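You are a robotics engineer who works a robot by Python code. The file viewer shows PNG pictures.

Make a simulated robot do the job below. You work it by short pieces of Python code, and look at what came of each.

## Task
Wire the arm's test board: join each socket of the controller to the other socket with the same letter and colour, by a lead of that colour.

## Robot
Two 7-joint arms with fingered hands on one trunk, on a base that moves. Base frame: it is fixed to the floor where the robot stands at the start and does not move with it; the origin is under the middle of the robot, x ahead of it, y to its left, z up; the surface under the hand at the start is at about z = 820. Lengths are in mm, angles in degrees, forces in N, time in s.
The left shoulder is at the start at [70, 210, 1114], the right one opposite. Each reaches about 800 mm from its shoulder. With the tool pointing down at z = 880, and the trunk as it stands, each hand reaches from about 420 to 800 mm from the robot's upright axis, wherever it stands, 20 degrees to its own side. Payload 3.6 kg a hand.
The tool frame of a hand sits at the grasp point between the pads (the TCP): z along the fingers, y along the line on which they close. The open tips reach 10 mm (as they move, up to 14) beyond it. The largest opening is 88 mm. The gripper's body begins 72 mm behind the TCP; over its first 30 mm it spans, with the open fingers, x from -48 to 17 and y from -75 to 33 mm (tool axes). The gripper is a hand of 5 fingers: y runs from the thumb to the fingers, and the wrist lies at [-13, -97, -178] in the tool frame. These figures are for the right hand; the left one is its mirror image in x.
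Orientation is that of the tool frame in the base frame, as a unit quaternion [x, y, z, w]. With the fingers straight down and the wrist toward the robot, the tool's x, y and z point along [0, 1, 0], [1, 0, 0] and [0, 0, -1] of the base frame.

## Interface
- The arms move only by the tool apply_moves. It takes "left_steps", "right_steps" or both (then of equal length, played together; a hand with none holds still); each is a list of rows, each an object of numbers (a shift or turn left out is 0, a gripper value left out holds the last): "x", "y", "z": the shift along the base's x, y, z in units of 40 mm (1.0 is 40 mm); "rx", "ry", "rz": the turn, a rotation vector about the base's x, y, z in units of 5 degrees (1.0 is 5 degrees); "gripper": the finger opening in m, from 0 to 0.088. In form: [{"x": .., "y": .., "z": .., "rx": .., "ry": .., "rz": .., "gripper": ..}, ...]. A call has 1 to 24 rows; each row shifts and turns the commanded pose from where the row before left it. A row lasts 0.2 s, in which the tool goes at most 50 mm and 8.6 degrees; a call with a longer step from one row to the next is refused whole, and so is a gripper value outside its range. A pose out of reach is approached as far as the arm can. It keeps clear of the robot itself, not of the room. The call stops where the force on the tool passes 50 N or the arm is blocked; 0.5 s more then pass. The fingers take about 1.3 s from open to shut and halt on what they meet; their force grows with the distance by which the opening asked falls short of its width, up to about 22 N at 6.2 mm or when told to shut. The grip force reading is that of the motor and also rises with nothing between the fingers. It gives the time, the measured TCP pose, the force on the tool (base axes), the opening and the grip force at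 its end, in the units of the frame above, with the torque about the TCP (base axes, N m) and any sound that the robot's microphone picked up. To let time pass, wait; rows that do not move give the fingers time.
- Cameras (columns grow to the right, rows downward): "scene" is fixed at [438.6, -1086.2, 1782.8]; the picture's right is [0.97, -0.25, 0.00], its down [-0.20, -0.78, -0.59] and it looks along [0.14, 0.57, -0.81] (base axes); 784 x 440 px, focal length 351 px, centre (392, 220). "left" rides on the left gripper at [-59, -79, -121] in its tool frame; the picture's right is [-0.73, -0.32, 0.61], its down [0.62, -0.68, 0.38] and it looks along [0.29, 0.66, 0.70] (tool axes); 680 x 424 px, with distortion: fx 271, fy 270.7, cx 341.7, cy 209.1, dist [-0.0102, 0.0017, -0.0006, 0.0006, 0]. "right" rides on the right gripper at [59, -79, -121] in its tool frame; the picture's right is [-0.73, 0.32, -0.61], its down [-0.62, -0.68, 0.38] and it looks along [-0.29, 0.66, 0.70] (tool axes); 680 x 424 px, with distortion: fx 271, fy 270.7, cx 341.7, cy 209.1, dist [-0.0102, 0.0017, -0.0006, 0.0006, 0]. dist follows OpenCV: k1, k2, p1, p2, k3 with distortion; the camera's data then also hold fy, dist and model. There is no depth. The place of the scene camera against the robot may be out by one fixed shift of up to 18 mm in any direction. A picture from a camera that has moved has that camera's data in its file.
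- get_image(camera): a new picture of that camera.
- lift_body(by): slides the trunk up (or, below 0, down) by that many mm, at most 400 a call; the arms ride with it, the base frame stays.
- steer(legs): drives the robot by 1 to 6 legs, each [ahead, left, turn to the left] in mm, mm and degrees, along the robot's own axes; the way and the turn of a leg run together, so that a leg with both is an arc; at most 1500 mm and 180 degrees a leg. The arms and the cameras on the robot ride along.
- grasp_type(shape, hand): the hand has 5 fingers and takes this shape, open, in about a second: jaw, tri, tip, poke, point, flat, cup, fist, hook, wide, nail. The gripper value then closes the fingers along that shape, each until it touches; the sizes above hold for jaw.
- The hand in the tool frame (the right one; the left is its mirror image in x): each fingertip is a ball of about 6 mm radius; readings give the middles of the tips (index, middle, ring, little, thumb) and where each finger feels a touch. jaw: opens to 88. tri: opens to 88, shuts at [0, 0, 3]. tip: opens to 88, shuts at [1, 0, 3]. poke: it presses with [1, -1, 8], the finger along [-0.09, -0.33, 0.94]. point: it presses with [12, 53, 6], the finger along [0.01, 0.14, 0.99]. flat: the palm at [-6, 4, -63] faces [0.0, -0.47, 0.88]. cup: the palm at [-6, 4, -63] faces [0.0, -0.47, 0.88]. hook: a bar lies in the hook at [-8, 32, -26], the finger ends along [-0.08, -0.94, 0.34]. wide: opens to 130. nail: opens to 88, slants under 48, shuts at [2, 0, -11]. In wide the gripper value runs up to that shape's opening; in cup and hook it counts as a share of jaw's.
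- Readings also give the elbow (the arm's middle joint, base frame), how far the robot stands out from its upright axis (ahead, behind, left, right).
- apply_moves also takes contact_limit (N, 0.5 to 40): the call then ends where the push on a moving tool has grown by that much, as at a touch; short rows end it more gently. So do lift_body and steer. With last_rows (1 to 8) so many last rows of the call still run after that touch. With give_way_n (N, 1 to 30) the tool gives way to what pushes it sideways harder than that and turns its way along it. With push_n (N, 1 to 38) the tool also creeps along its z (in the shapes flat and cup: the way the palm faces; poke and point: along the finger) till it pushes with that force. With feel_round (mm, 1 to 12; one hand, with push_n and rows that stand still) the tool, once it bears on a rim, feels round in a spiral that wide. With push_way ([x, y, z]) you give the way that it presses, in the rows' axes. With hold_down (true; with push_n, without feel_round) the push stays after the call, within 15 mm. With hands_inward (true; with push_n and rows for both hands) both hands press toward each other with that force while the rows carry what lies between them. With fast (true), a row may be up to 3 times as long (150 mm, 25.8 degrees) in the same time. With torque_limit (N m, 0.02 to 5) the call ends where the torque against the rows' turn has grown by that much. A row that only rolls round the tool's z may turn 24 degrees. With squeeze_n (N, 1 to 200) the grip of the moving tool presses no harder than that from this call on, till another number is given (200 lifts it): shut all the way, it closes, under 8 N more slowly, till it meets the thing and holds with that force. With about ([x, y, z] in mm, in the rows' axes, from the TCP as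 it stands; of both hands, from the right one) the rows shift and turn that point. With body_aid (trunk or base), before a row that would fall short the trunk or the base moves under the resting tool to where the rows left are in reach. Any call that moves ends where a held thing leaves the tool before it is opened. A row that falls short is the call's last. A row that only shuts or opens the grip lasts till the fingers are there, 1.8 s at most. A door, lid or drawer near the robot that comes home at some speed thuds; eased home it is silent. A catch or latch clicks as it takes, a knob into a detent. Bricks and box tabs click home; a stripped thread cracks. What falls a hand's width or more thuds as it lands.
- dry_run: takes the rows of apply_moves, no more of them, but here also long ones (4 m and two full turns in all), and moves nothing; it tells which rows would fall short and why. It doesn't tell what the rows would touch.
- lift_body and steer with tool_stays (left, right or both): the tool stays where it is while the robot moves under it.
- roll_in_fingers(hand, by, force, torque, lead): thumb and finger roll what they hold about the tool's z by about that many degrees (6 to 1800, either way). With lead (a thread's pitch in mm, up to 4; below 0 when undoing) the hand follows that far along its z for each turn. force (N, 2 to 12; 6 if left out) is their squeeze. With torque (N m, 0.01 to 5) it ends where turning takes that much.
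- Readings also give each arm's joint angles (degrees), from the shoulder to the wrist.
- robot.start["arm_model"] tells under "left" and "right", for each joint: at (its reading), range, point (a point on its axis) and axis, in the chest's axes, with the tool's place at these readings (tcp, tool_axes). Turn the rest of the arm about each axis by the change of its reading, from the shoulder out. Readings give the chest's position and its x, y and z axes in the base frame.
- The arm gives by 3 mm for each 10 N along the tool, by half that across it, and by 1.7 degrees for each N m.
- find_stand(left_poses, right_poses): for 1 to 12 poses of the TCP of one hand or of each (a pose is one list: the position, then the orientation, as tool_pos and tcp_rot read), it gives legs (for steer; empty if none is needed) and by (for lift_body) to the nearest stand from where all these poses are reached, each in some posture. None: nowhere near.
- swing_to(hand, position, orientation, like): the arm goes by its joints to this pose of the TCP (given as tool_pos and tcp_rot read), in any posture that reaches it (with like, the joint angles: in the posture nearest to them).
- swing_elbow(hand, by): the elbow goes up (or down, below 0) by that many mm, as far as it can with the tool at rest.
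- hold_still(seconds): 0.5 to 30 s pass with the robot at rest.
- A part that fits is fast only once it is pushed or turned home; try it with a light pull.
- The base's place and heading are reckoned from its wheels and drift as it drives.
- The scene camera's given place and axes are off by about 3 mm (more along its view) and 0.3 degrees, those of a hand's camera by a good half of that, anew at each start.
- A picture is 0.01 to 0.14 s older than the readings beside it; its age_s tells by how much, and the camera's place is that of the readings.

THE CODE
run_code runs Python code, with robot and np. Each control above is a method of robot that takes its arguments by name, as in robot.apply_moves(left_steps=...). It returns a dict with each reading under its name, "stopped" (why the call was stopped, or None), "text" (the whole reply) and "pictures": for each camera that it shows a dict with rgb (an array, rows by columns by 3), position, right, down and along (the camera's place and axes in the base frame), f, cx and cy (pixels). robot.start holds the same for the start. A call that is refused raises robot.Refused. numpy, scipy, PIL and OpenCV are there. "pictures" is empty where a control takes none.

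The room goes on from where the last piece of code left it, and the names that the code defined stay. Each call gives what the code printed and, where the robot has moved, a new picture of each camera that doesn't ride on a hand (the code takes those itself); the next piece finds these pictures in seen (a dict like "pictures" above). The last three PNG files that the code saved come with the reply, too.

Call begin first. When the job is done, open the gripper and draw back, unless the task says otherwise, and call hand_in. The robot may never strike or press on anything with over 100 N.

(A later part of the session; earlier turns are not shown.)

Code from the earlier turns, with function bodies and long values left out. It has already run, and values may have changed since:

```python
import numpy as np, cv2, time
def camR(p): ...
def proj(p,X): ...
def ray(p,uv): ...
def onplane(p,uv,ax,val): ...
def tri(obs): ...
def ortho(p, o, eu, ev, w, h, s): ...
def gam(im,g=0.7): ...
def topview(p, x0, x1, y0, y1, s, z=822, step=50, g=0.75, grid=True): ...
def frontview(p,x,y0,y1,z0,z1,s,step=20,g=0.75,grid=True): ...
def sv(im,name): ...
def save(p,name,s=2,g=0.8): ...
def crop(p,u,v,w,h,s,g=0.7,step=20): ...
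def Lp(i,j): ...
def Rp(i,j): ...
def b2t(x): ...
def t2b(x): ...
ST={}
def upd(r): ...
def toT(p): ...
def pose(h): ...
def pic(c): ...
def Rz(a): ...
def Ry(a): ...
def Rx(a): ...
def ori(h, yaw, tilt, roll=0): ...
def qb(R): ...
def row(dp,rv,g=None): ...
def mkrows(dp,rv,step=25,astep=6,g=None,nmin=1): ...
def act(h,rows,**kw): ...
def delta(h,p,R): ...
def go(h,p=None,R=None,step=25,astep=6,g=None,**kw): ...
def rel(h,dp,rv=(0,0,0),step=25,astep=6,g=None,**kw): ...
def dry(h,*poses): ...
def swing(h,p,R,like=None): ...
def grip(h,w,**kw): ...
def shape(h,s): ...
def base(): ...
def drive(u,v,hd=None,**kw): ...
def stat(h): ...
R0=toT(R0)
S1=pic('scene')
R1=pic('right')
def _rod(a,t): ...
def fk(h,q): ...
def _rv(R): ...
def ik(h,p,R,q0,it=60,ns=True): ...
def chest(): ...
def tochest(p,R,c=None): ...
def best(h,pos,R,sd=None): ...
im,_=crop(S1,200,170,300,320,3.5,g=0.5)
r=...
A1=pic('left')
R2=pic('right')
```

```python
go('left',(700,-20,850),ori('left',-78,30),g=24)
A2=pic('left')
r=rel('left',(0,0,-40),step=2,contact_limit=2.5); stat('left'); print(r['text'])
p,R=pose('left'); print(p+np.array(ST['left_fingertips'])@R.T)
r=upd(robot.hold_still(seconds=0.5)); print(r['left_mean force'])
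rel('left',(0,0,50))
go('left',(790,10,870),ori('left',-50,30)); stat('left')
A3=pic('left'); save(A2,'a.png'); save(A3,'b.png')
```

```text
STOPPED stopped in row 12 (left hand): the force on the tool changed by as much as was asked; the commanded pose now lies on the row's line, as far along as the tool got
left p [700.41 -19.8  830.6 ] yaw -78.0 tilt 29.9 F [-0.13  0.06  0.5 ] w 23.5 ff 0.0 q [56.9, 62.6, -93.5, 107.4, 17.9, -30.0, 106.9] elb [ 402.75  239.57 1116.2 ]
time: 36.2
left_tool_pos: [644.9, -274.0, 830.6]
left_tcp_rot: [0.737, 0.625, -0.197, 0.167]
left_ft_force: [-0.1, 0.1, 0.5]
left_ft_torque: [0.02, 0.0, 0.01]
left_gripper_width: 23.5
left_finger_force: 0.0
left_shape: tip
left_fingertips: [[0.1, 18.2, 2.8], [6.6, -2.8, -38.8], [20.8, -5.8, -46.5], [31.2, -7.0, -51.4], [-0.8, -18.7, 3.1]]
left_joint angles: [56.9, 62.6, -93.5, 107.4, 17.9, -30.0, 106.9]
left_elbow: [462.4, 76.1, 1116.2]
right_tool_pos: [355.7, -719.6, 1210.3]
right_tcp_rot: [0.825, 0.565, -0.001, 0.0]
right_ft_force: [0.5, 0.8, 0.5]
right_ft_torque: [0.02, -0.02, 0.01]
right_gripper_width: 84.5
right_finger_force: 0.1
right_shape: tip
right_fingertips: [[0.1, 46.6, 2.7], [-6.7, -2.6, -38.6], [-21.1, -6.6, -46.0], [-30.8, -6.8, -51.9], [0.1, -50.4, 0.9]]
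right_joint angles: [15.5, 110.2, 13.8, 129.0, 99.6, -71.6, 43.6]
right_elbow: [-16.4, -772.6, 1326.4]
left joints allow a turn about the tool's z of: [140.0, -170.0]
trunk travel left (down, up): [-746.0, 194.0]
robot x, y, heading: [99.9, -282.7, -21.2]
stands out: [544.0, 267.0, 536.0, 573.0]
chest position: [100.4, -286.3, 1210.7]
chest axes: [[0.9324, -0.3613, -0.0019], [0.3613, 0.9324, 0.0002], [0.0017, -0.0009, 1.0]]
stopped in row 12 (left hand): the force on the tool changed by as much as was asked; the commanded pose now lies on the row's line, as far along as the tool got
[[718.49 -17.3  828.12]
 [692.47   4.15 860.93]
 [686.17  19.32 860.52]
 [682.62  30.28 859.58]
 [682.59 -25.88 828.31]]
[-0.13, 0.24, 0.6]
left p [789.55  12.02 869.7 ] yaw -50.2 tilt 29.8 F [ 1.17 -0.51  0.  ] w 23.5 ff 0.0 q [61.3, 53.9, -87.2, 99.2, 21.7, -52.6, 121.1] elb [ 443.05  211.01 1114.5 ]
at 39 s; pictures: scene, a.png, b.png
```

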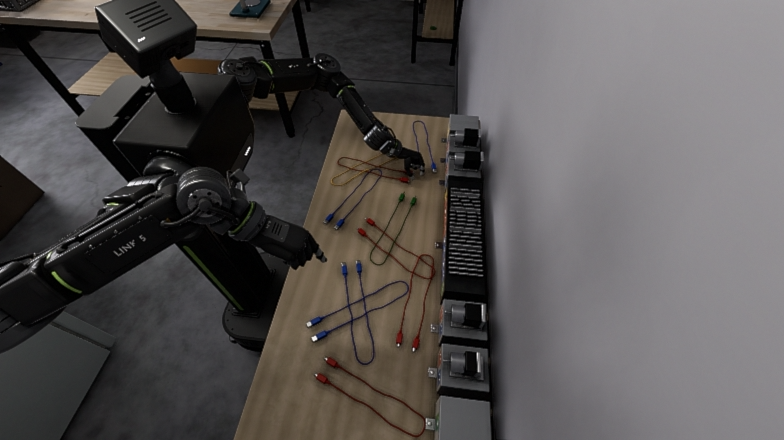

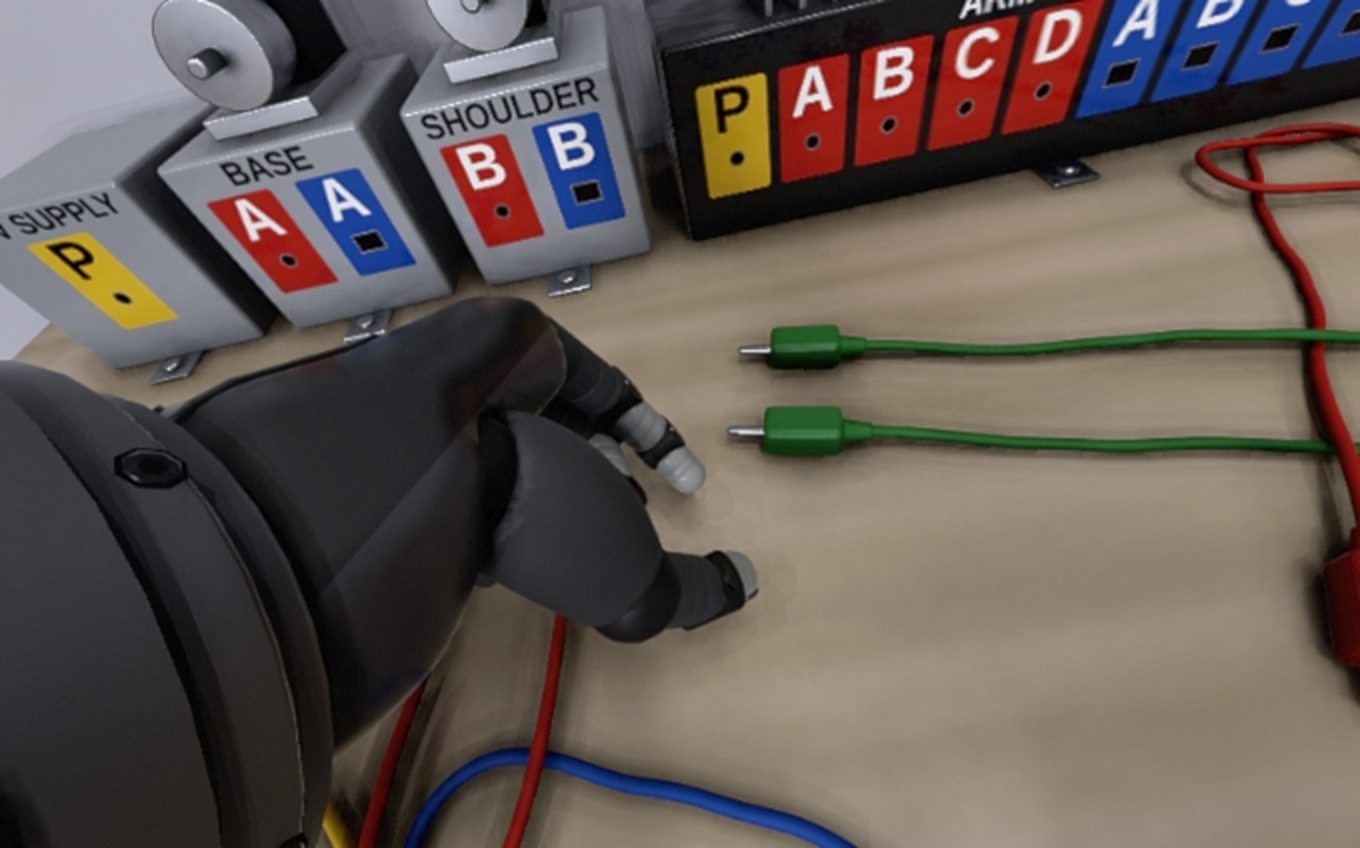

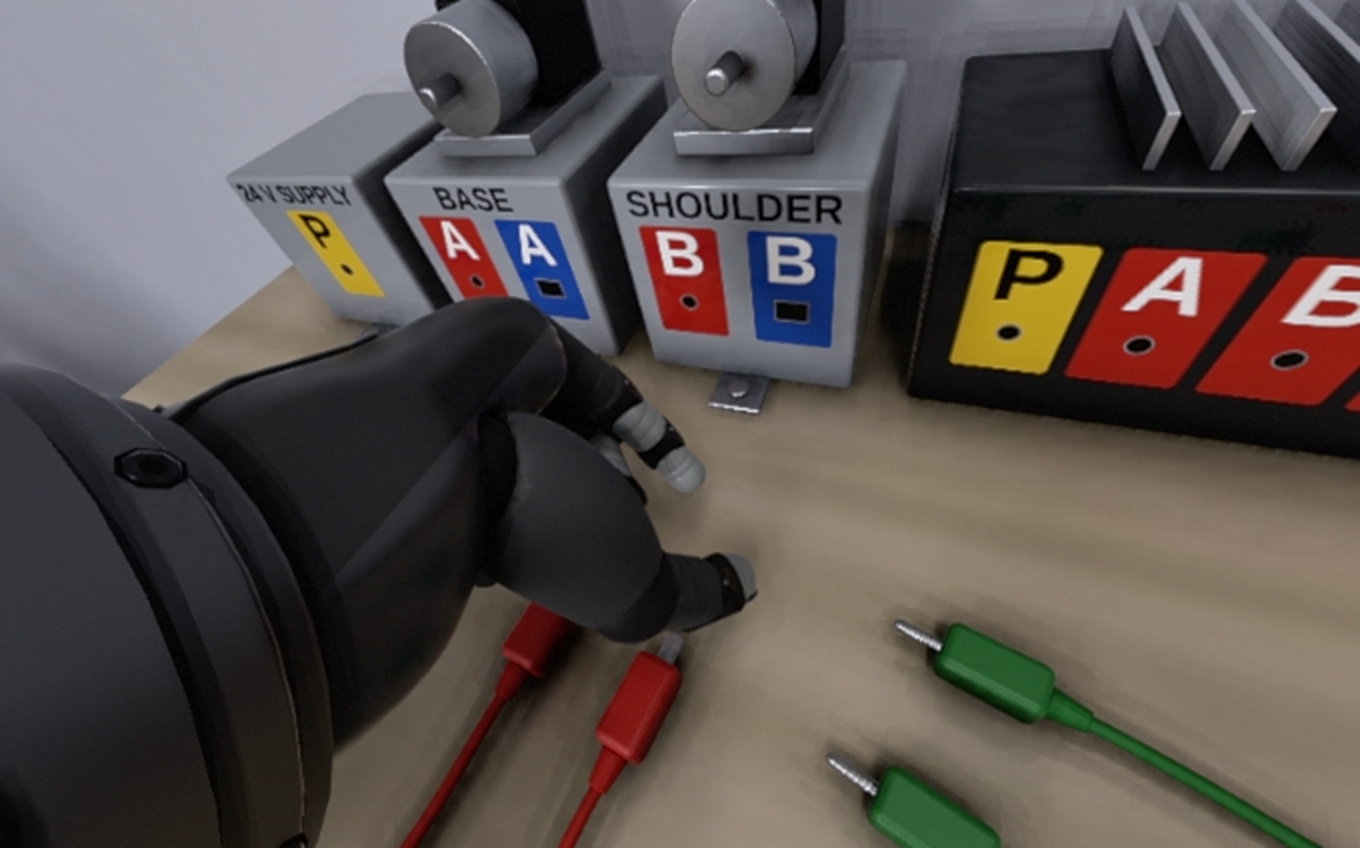

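```python
lib4=r'''
from scipy import ndimage as ndi
from scipy.optimize import least_squares, minimize
def findsock(p,X,rad=9,s=6):
    X=np.asarray(X,float); W=2*rad+16
    uv=proj(p,X)
    if not(8<uv[0]<672 and 8<uv[1]<416): return None
    im=ortho(p,X+[0,W/2,W/2],[0,-1,0],[0,0,-1],W,W,s).astype(float)
    m=ndi.gaussian_filter(im.max(2),1.0); c=int(W/2*s)
    ref=np.percentile(m[c-8*s:c+8*s,c-8*s:c+8*s],70); lo=m[c-rad*s:c+rad*s,c-rad*s:c+rad*s].min()
    lab,n=ndi.label(m<lo+0.45*(ref-lo)); best=None
    for i in range(1,n+1):
        J,I=np.nonzero(lab==i)
        if len(I)<3*s*s or I.min()==0 or J.min()==0 or I.max()==m.shape[1]-1 or J.max()==m.shape[0]-1: continue
        d=np.hypot(I.mean()-c,J.mean()-c)/s
        if d<rad and(best is None or d<best[0]): best=(d,I.mean(),J.mean(),(np.ptp(I)+1)/s,(np.ptp(J)+1)/s)
    if best is None: return None
    Y=X+[0,W/2-best[1]/s,W/2-best[2]/s]
    return proj(p,Y),Y,best[3:]
'''
open('lib4.py','w').write(lib4); exec(lib4)
SV=dict(dP=272.5,drA=177,dbA=132,drB=59,dbB=14.5,cP=-63,crA=-101,crB=-139,crC=-177,crD=-215,cbA=-253,cbB=-291,cbC=-329,cbD=-367,cS=-405)
for k,v in SV.items():
    obs=[]
    for p in(A1,A2,A3):
        f=findsock(p,[903,v-4,857])
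        if f: obs.append((p,f[0])); print('    ',k,f[1],np.round(f[2],1))
    if len(obs)>1: print(k,*tri(obs))
print(tri([(A1,(1078/2,477/2)),(A2,(740/2,350/2)),(A3,(897/2,625/2))]))
print(tri([(A1,(945/2,325/2)),(A2,(694/2,240/2)),(A3,(908/2,394/2))]))
sv(np.vstack([frontview(p,903,-260,300,810,920,2.6,grid=False) for p in(A1,A2,A3)]),'a.png')
```

```text
dP [903.   265.52 857.38] [4.5 4. ]
     dP [903.   274.59 860.23] [6.3 6.5]
dP [885.64 253.47 869.37] [array([-0.9,  1.8]), array([ 1. , -1.6])]
     drA [903.   177.92 860.06] [5.7 5.7]
     dbA [903.   128.86 859.  ] [12.7  8.5]
     dbA [903.   132.21 860.2 ] [12.5  8.5]
     dbA [903.  136.6 856. ] [12.8  8.5]
dbA [894.17 127.46 864.48] [array([0.3, 1.2]), array([-0.4, -0.2]), array([ 0.4, -1. ])]
     drB [903.    54.83 858.82] [5.8 6. ]
     drB [903.    58.75 860.18] [5.8 5.5]
     drB [903.    61.41 856.06] [6.  5.8]
drB [894.18  56.3  864.42] [array([0.2, 1.1]), array([-0.3, -0.2]), array([ 0.4, -1. ])]
     dbB [903.     9.08 858.81] [12.7  8.5]
     dbB [903.    13.17 860.08] [12.5  8.5]
     dbB [903.    14.8  856.22] [13.   8.8]
dbB [894.56  12.22 864.17] [array([0.1, 1.1]), array([-0.3, -0.2]), array([ 0.5, -0.9])]
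     cP [903.   -71.02 858.69] [6.5 6.2]
     cP [903.   -66.18 860.02] [6.8 6.5]
     cP [903.   -66.15 856.32] [6.8 6.7]
cP [894.49 -64.73 864.18] [array([-0.1,  1.1]), array([-0.2, -0.3]), array([ 0.8, -0.9])]
     crA [ 903.   -110.46  858.63] [5.8 5.7]
     crA [ 903.   -105.32  860.01] [5.7 5.5]
     crA [ 903.   -106.05  856.34] [6.5 6.3]
crA [ 894.58 -102.7   864.11] [array([-0.2,  1.1]), array([-0.2, -0.3]), array([ 0.9, -0.9])]
     crB [ 903.   -149.8   858.57] [6.  5.7]
     crB [ 903.   -144.49  859.99] [6.  5.8]
     crB [ 903.   -145.87  856.45] [6.5 6.3]
crB [ 894.85 -140.8   863.93] [array([-0.3,  1. ]), array([-0.2, -0.2]), array([ 1.2, -0.9])]
     crC [ 903.   -188.91  858.67] [5.7 5.8]
     crC [ 903.   -183.46  860.02] [5.8 5.8]
crC [ 896.14 -179.73  863.58] [array([-0.4,  0.5]), array([ 0.3, -0.6])]
     crD [ 903.   -222.47  859.95] [6.  5.8]
     cbA [ 903.   -261.44  859.93] [12.7  8.7]
     cbB [ 903.   -300.35  859.89] [12.7  8.7]
     cbC [ 903.   -339.23  859.89] [12.7  8.8]
(array([794.06, -44.06, 829.09]), [array([0.3, 0.7]), array([-0.4, -0. ]), array([ 0.6, -0.7])])
(array([895.23, -37.27, 824.85]), [array([-0.3,  1.3]), array([-0.3, -0.7]), array([ 0.9, -0.4])])
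at 39 s; pictures: a.png
```

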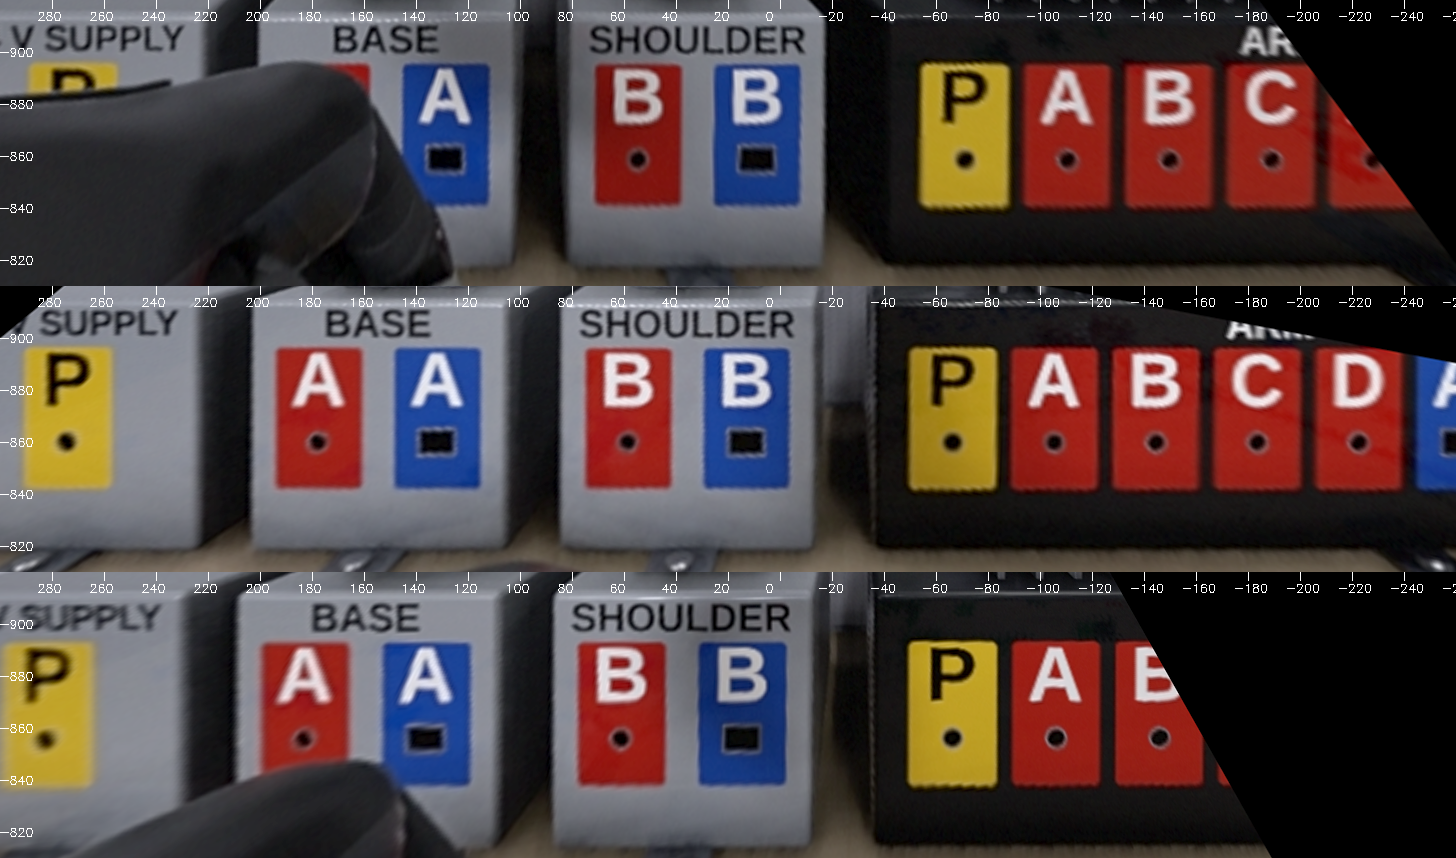

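```python
lib5=r'''
from scipy.spatial import ConvexHull
DIM={'red':dict(L=28,W=14,H=14,pl=9.5,pw=5.5,ph=5.5,rnd=True),'yellow':dict(L=28,W=14,H=14,pl=9.5,pw=6.3,ph=6.3,rnd=True),
     'green':dict(L=27,W=14,H=14,pl=14,pw=3.5,ph=3.5,rnd=True),'blue':dict(L=28,W=17,H=13,pl=12,pw=12,ph=8,rnd=False)}
def cmask(rgb,col):
    a=rgb.astype(float)+3; R,G,B=a[...,0],a[...,1],a[...,2]; S=R+G+B
    if col=='red': s=(R-G)/S; lo,hi=0.08,0.36
    elif col=='blue': s=(B-R)/S; lo,hi=-0.04,0.26
    elif col=='green': s=(G-R)/S; lo,hi=-0.02,0.20
    else: s=(G-B)/S; lo,hi=0.08,0.26
    return np.clip((s-lo)/(hi-lo),0,1)
_sph=np.array([[np.cos(a)*np.cos(b),np.cos(a)*np.sin(b),np.sin(a)] for a in np.radians([0,45,90]) for b in np.radians([0,45,90])])[:7]
_circ=np.array([[0,np.cos(a),np.sin(a)] for a in np.arange(12)*np.pi/6])
def parts(d,r=1.8):
    body=np.concatenate([(np.array([d['L']/2-r,d['W']/2-r,d['H']/2-r])+r*_sph)*[a,b,c] for a in(1,-1) for b in(1,-1) for c in(1,-1)])
    cone=np.r_[_circ*3.9+[-d['L']/2,0,0],_circ*2.4+[-d['L']/2-11,0,0]]
    cab=np.r_[_circ*1.9+[-d['L']/2-10,0,0],_circ*1.9+[-d['L']/2-20,0,0]]
    sec=_circ*d['pw']/2 if d['rnd'] else np.array([[0,a*d['pw']/2,b*d['ph']/2] for a in(1,-1) for b in(1,-1)])
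    pin=np.r_[sec+[d['L']/2,0,0],sec+[d['L']/2+d['pl'],0,0]]
    return body,cone,cab,pin
def sdf(uv,G):
    e=ConvexHull(uv).equations; return (G@e[:,:2].T+e[:,2]).max(1)
def roi(p,col,c,R,d,occ=False,m=7):
    P=parts(d); uv=[proj(p,x@R.T+c) for x in P]
    al=np.concatenate(uv); a=np.clip(np.floor(al.min(0)-m),0,[679,423]).astype(int); b=np.clip(np.ceil(al.max(0)+m),0,[679,423]).astype(int)
    I,J=np.meshgrid(np.arange(a[0],b[0]+1),np.arange(a[1],b[1]+1)); G=np.c_[I.ravel(),J.ravel()].astype(float)
    k=np.minimum(sdf(uv[0],G),sdf(uv[1],G))<m
    M=cmask(p['rgb'],col); w=np.ones(M.shape)
    if occ is not False: w=1.-occ
    G=G[k]; Gi=G.astype(int)
    return G,M[Gi[:,1],Gi[:,0]],w[Gi[:,1],Gi[:,0]]
def silres(p,ro,c,R,d,sig,P=None):
    G,M,w=ro; P=P or parts(d); s=[sdf(proj(p,x@R.T+c),G) for x in P]
    sd=np.minimum(np.minimum(s[0],s[1]),s[2]); pr=1/(1+np.exp(np.clip(sd/sig,-30,30)))
    return (pr-M)*w*np.clip(s[3]/1.0,0,1)
def draw(p,c,R,d,W=90,s=6,extra=(),ctr=None,g=0.7):
    uv=proj(p,c if ctr is None else ctr); im,(u0,v0,s)=crop(p,uv[0],uv[1],W,W,s,g=g)
    for x in [parts(d)[i] for i in(0,1,3)]:
        q=proj(p,x@R.T+c); h=q[ConvexHull(q).vertices]
        cv2.polylines(im,[np.round(((h-[u0,v0])*s)*16).astype(np.int32)],True,(0,255,255),1,cv2.LINE_AA,4)
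    for X,cl in extra:
        q=(proj(p,X)-[u0,v0])*s; cv2.drawMarker(im,(int(round(q[0])),int(round(q[1]))),cl,cv2.MARKER_CROSS,10,1)
    return im
def fit_table(p,col,u,v,yaw,zt,occ=False,freez=False):
    d=DIM[col]; P=parts(d); x=np.array([u,v,yaw,zt+d['H']/2],float); z0=x[3]
    for sig,m in((2.5,14),(1.0,8),(0.45,5)):
        ro=roi(p,col,x[[0,1,3]],Rz(x[2]),d,occ,m)
        f=lambda x: np.r_[silres(p,ro,x[[0,1,3]],Rz(x[2]),d,sig,P),(x[3]-z0)*(0.01 if freez else 30)]
        s=least_squares(f,x,diff_step=None,x_scale=[1,1,3,1],max_nfev=25); x=s.x
    return x[[0,1,3]],x[2],np.sqrt(np.mean(s.fun**2))
'''
open('lib5.py','w').write(lib5); exec(lib5)
def fitdims(views,col,x0):
    d=dict(DIM[col]); x=np.array(list(x0)+[d['L'],d['W'],d['H']]+[0,0]*(len(views)-1),float)
    def un(x,i):
        dd=dict(d,L=x[4],W=x[5],H=x[6]); c=x[:3].copy()
        if i: c[:2]+=x[5+2*i:7+2*i]
        return c,Rz(x[3]),dd
    for sig,m in((2.5,14),(1.0,8),(0.45,5)):
        ros=[roi(p,col,*un(x,i),False,m) for i,p in enumerate(views)]
        f=lambda x:np.concatenate([silres(p,ros[i],*un(x,i),sig) for i,p in enumerate(views)]+[x[7:]*1.0])
        x=least_squares(f,x,max_nfev=25).x
    print(col,x); return [draw(p,*un(x,i),W=90,s=5) for i,p in enumerate(views)]
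ims=fitdims([A1,A3],'red',[745,21,830,-8])+fitdims([A1,A2,A3],'green',[786,-70,830,78])
c,y,e=fit_table(A1,'blue',808,95,-78,823); print(c,y,e); ims.append(draw(A1,c,Rz(y),DIM['blue'],90,5))
sv(np.vstack([np.hstack(ims[:3]),np.hstack(ims[3:])]),'a.png')
```

```text
red [747.02  24.96 832.17  -8.07  28.09  14.31  14.66  -0.13  -1.81]
green [787.56 -69.11 831.86  75.24  27.17  14.44  11.49  -2.13  -0.34  -0.59   0.11]
[807.49  95.94 829.5 ] -77.05007223263631 0.17083031370849647
at 39 s; pictures: a.png
```

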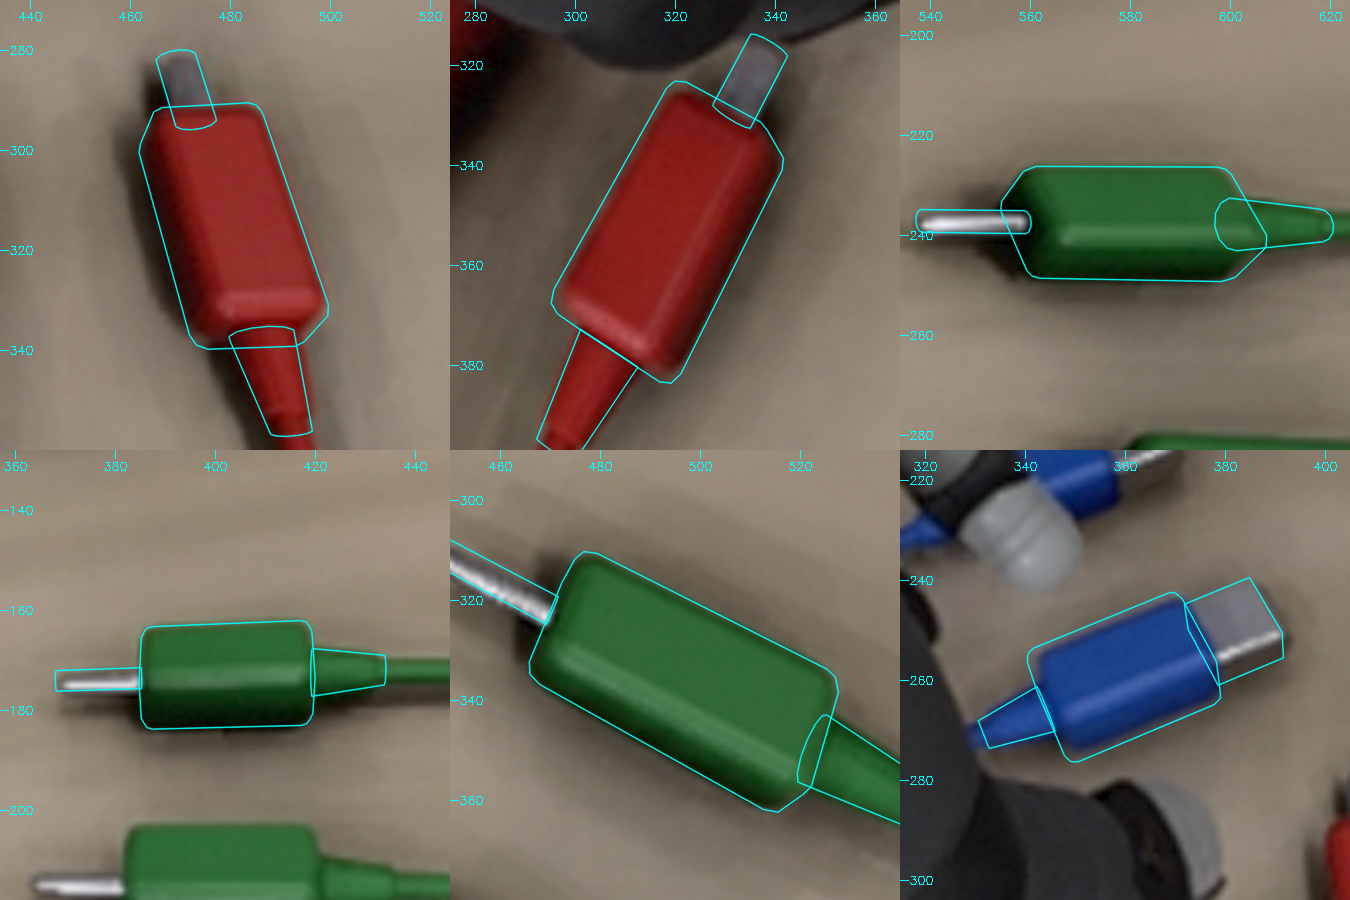

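```python
DIM['red'].update(L=27.5,W=14,H=14); DIM['yellow'].update(L=27.5,W=14.5,H=14.5); DIM['green'].update(L=27,W=13.5,H=12.5); DIM['blue'].update(L=28,W=17,H=12.5)
ZT=824
def dirv(yaw): return np.array([np.cos(np.radians(yaw)),np.sin(np.radians(yaw)),0])
def occmask(p):
    a=p['rgb'].astype(float)+3; a=ndi.gaussian_filter(a,(0.7,0.7,0)); sat=(a.max(2)-a.min(2))/a.sum(2)
    o=(sat<0.05)&((a[...,0]-a[...,2])/a.sum(2)<0.025)
    o=ndi.binary_opening(o,iterations=1)
    return ndi.binary_dilation(o,iterations=2).astype(float)
def tipsX(p):
    return [(p['tp']+p['tR']@p['tips'][i],(255,255,0)) for i in(0,1,4)]
rel('left',(0,0,30)); shape('left','tri')
c0=np.array([760,66,831.]); yaw=-5; TILT=20
go('left',c0-35*dirv(yaw)+[0,0,35],ori('left',yaw,TILT),g=26); stat('left')
p=pic('left'); c,y,e=fit_table(p,'red',760,66,yaw,ZT,occmask(p)); print(c,y,e)
save(p,'a.png'); sv(draw(p,c,Rz(y),DIM['red'],170,5,tipsX(p),ctr=(c+p['tp'])/2),'b.png')
```

```text
left p [725.77  68.97 866.2 ] yaw -4.6 tilt 19.9 F [ 0.55 -0.32 -0.2 ] w 24.1 ff 0.1 q [92.3, 42.4, -127.7, 102.6, 48.7, -81.3, 167.2] elb [ 508.08  170.33 1202.5 ]
[757.21  63.27 831.  ] -6.308275404118883 0.13799324085903697
at 43 s; pictures: scene, a.png, b.png
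```

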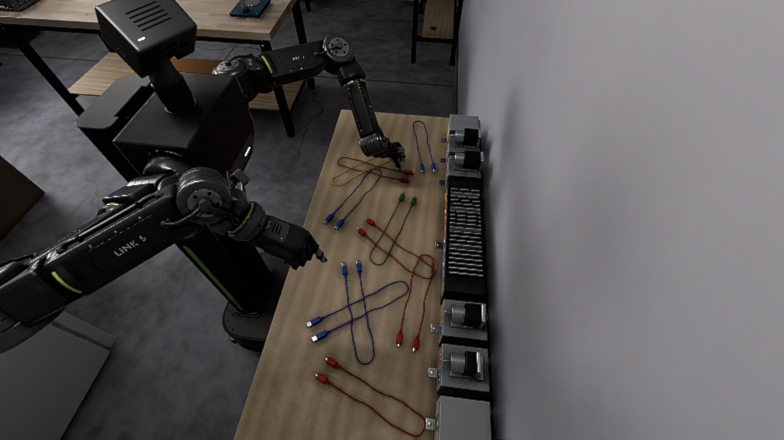

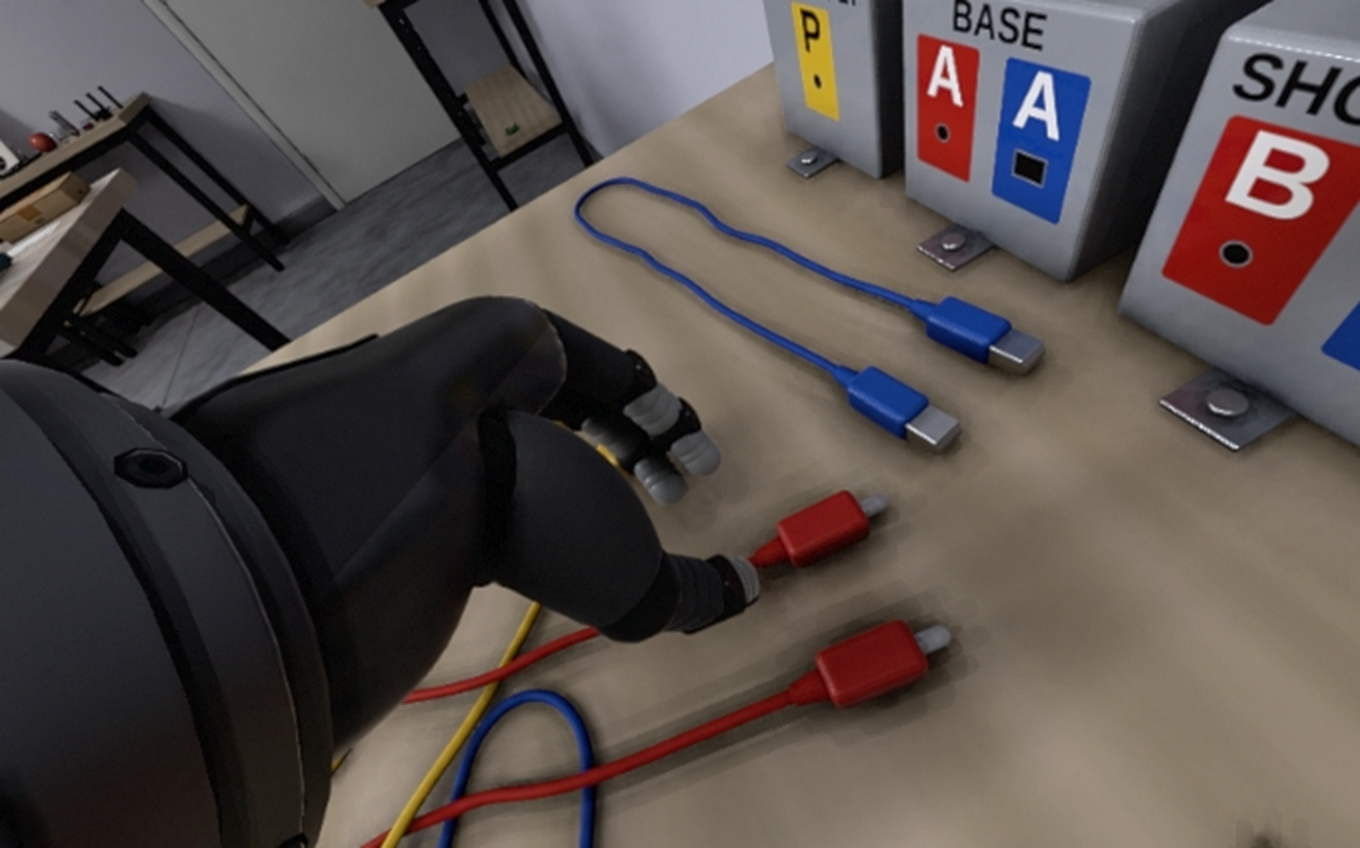

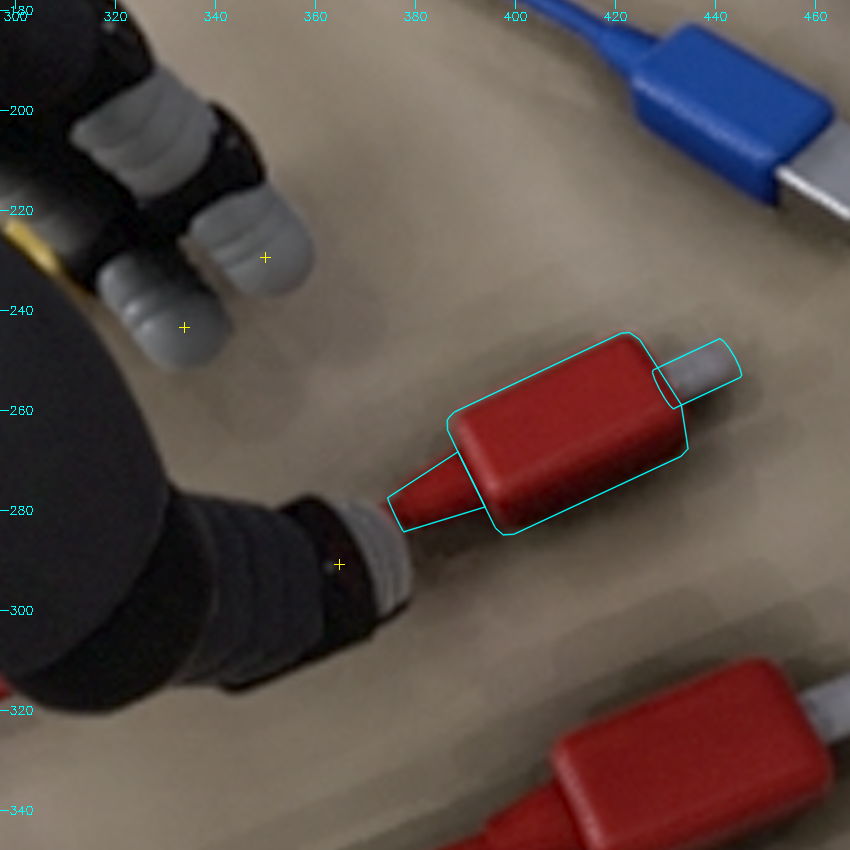

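```python
Rg=ori('left',y,TILT)
pg=c-2.5*dirv(y)
go('left',pg+[0,0,22],Rg); go('left',pg+[0,0,10],Rg); stat('left')
r=rel('left',(0,0,-16),step=1.5,contact_limit=2.5); stat('left')
p=pic('left'); print(p['tp']+p['tips']@p['tR'].T)
sv(draw(p,c,Rz(y),DIM['red'],130,6,tipsX(p)),'b.png')
```

```text
left p [754.04  63.72 841.2 ] yaw -6.2 tilt 20.1 F [-0.43 -0.28  0.2 ] w 24.1 ff 0.1 q [87.2, 37.5, -126.8, 92.2, 47.6, -76.3, 164.9] elb [ 520.12  149.48 1183.8 ]
STOPPED stopped in row 7 (left hand): the force on the tool changed by as much as was asked; the commanded pose now lies on the row's line, as far along as the tool got
left p [754.63  64.39 833.2 ] yaw -6.3 tilt 20.0 F [-0.14  0.91 -0.3 ] w 24.9 ff 0.1 q [86.1, 37.1, -126.5, 91.3, 47.0, -76.0, 165.1] elb [ 523.09  147.1  1180.9 ]
[[764.5   82.21 833.32]
 [751.28  84.29 827.06]
 [719.12  61.93 869.7 ]
 [706.94  62.27 870.91]
 [753.48  44.8  830.99]]
at 47 s; pictures: scene, b.png
```

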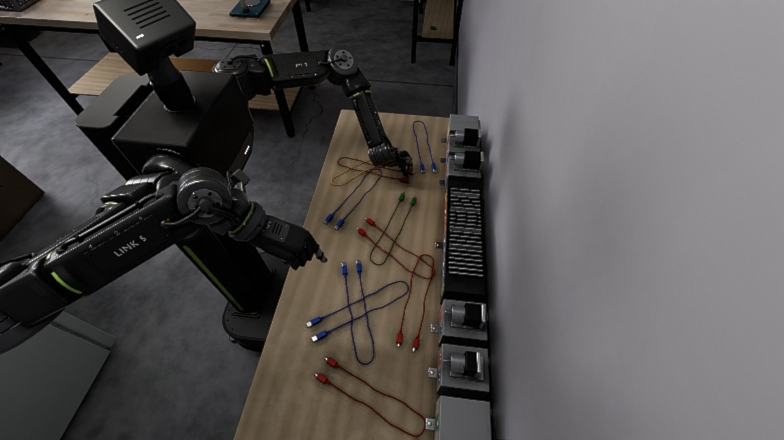

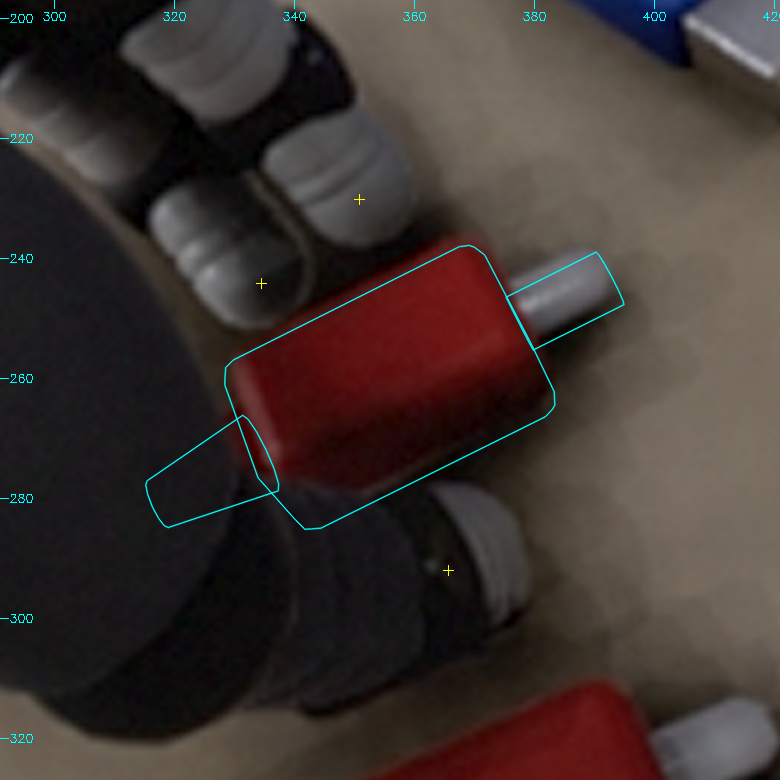

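```python
rel('left',(0,0,35)); shape('left','tip'); ZT=822; TILT=30
go('left',c-30*dirv(y)+[0,0,35],ori('left',y,TILT),g=26)
p=pic('left'); c,y,e=fit_table(p,'red',c[0],c[1],y,ZT,occmask(p)); print(c,y,e)
Rg=ori('left',y,TILT); pg=c-2*dirv(y)
go('left',pg+[0,0,22],Rg); go('left',pg+[0,0,10],Rg); stat('left')
r=rel('left',(0,0,-16),step=1.5,contact_limit=3); stat('left')
p=pic('left'); print(p['tp']+p['tips']@p['tR'].T)
i1=draw(p,c,Rz(y),DIM['red'],110,5,tipsX(p))
r=grip('left',0); stat('left'); print([l for l in r['text'].split('\n') if 'left' in l and('touch' in l or 'tips' in l)])
p=pic('left'); i2=draw(p,c,Rz(y),DIM['red'],110,5,tipsX(p))
Rrel=p['tR'].T@Rz(y); crel=p['tR'].T@(c-p['tp'])
rel('left',(0,0,40),step=8); stat('left')
p=pic('left'); i3=draw(p,p['tp']+p['tR']@crel,p['tR']@Rrel,DIM['red'],110,5,tipsX(p))
sv(np.hstack([i1,i2,i3]),'b.png')
```

```text
! left hand out of reach, approached as far as the arm can: row 2 (row 2: joint 6, 7 at its end (1 is at the shoulder); short by 7.0 mm and 2.0 degrees)
  off left [-7.45  0.16 -0.9 ] [-0.05 -2.31 -0.01]
[758.38  65.87 829.  ] -5.3435868308732655 0.12673324864188834
left p [756.62  64.52 839.9 ] yaw -5.1 tilt 30.1 F [ 0.   0.  -0.2] w 26.5 ff 0.1 q [79.3, 42.0, -118.7, 95.6, 32.9, -79.9, 172.5] elb [ 500.12  168.18 1158.8 ]
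STOPPED stopped in row 9 (left hand): the force on the tool changed by as much as was asked; the commanded pose now lies on the row's line, as far along as the tool got
left p [756.65  65.82 831.3 ] yaw -5.0 tilt 30.1 F [-0.13  0.06  0.  ] w 27.2 ff 0.1 q [77.9, 41.5, -118.3, 94.2, 32.2, -79.2, 172.7] elb [ 505.07  165.39 1152.6 ]
[[759.64  82.82 829.14]
 [731.03  64.51 861.31]
 [715.36  63.19 861.1 ]
 [703.15  63.27 860.16]
 [755.75  45.82 830.21]]
left p [756.33  65.81 831.2 ] yaw -5.1 tilt 30.1 F [ 0.5  -0.45 -0.3 ] w 10.6 ff 9.8 q [77.9, 41.4, -118.4, 94.2, 32.2, -79.2, 172.7] elb [ 505.07  165.39 1152.6 ]
['left_fingertips: [[0.1, 10.6, 2.7], [6.8, -3.4, -44.9], [20.9, -6.1, -50.4], [29.7, -7.5, -55.8], [-1.8, -10.3, 1.7]]', 'left_touch: [[-1.2, 7.4, 2.9], -, -, -, [-2.4, -7.0, 2.4]]']
left p [756.31  64.51 869.9 ] yaw -5.1 tilt 30.2 F [-0.47 -0.18  0.7 ] w 12.0 ff 9.5 q [85.8, 42.8, -122.1, 99.7, 36.7, -80.9, 172.6] elb [ 505.42  170.26 1181.7 ]
at 58 s; pictures: scene, b.png
```

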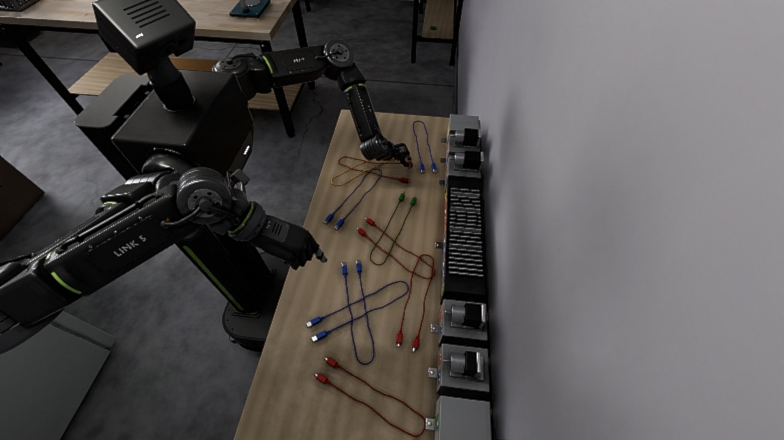

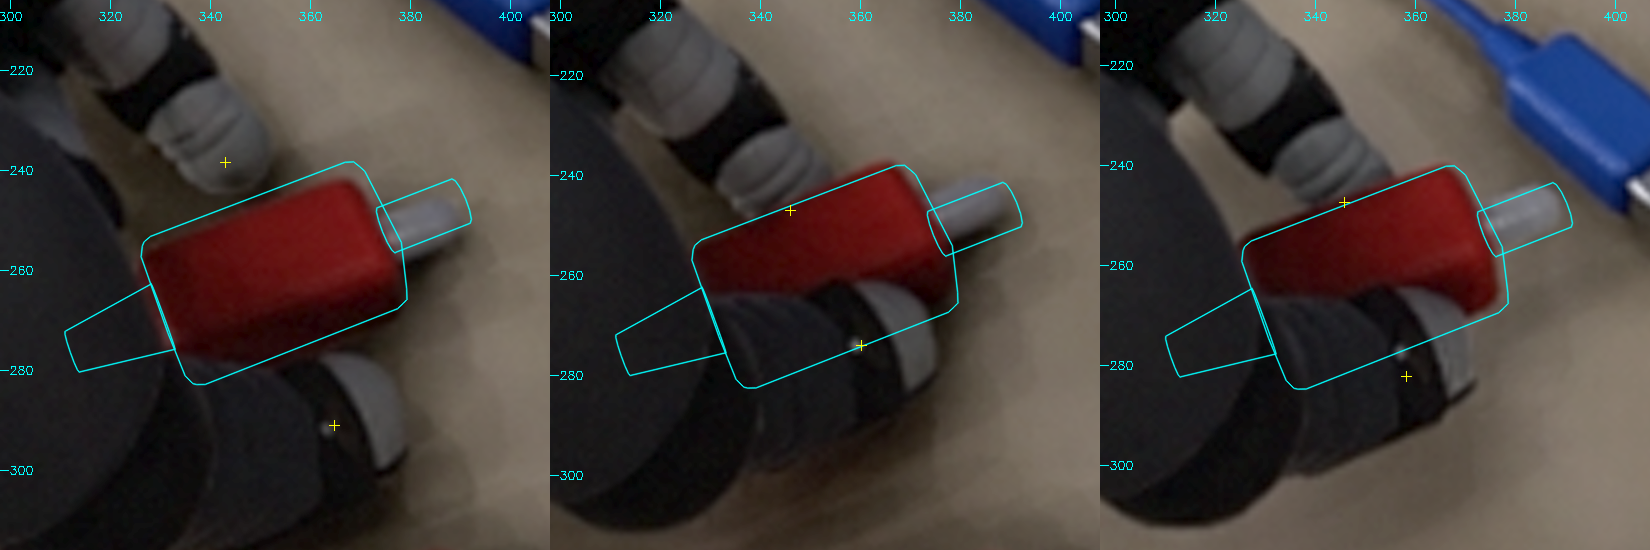

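```python
def touch(h):
    t=ST.get(h+'_touch'); return t
print(touch('left'), type(touch('left')))
r=dry('right',((620,-330,1050),ori('right',110,10)),((720,-130,860),ori('right',150,10))); print(r['text'])
if r.get('every row is in reach') is not None or 'every row' in r['text']:
    go('right',(620,-330,1050),ori('right',110,10),g=10); go('right',(720,-130,860),ori('right',150,10)); stat('right')
    q=pic('right'); p=pic('left'); save(q,'a.png')
    cc=p['tp']+p['tR']@crel; RR=p['tR']@Rrel
    sv(draw(q,cc,RR,DIM['red'],90,8),'b.png')
```

```text
[[-0.8, 6.7, 2.3], None, None, None, [-0.7, -8.4, 1.8]] <class 'list'>
right hand would fall short: row 2 (row 2: joint 1, 2 at its end (1 is at the shoulder); short by 190.0 mm and 26.0 degrees; another posture of the arm reaches the last pose; with body_aid the robot looks for a place from which the rows are in reach)
right fingertips at the last pose, as now bent (base frame): [[659.0, -355.0, 857.0], [629.0, -397.0, 897.0], [636.0, -411.0, 902.0], [642.0, -420.0, 906.0], [584.0, -415.0, 859.0]]
at 58 s; pictures: scene
```

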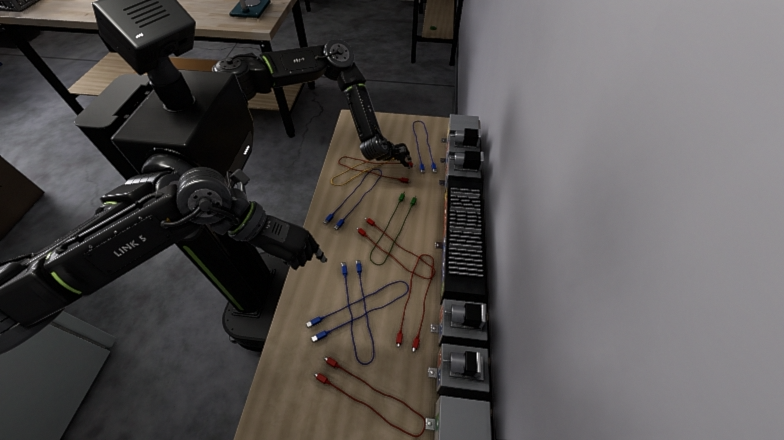

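```python
def bestT(h,p,R,sd=None,c=None):
    a,b=tochest(p,R,c); return best(h,a,b,sd)
fam=[np.array(s,float) for s in [[70,50,-90,90,80,-40,20],[80,40,-110,80,40,-60,130],[60,50,-80,80,120,-50,-30]]]
for tp,R in [((620,-400,1050),ori('right',110,10)),((720,-130,860),ori('right',150,10))]:
    b=bestT('right',tp,R,fam); print(b[:3],b[3][3]+chest()[0])
b=bestT('right',(620,-400,1050),ori('right',110,10),fam)
swing('right',(620,-400,1050),ori('right',110,10),b[0]); stat('right')
r=dry('right',((720,-130,860),ori('right',150,10))); print(r['text'])
```

```text
(array([ 108.87,   71.31, -109.33,  135.72,   70.08,  -52.99,   55.58]), np.float64(1.9711732041027033e-13), np.float64(8.281938626820505)) [ 386.16 -721.13 1248.69]
(array([ 70.36,  11.59, -94.65,  71.03,  84.62, -38.72,  -0.19]), np.float64(7.397572309243352e-13), np.float64(34.58625235121439)) [ 553.52 -472.65 1112.42]
right p [ 620.24 -399.53 1050.5 ] yaw 109.9 tilt 10.2 F [-1.15  0.19  0.8 ] w 84.5 ff 0.1 q [105.9, 71.8, -105.6, 136.3, 70.1, -54.5, 55.7] elb [ 388.87 -719.3  1242.4 ]
every row is in reach
right fingertips at the last pose, as now bent (base frame): [[659.0, -354.0, 857.0], [629.0, -397.0, 897.0], [636.0, -410.0, 901.0], [642.0, -419.0, 905.0], [583.0, -415.0, 858.0]]
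at 61 s; pictures: scene
```

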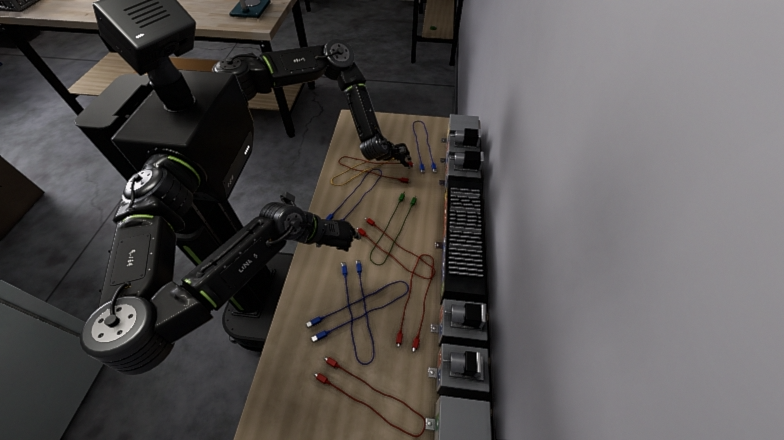

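```python
go('right',(720,-130,865),ori('right',150,10),g=10); stat('right')
q=pic('right'); p=pic('left'); save(q,'a.png')
cc=p['tp']+p['tR']@crel; RR=p['tR']@Rrel
sv(draw(q,cc,RR,DIM['red'],90,8),'b.png')
```

```text
right p [ 721.76 -129.9   864.3 ] yaw 150.0 tilt 9.8 F [-0.11 -0.26 -0.4 ] w 11.3 ff 0.0 q [77.7, 11.2, -105.5, 73.0, 92.2, -31.7, 2.1] elb [ 563.39 -472.08 1144.5 ]
at 66 s; pictures: scene, a.png, b.png
```

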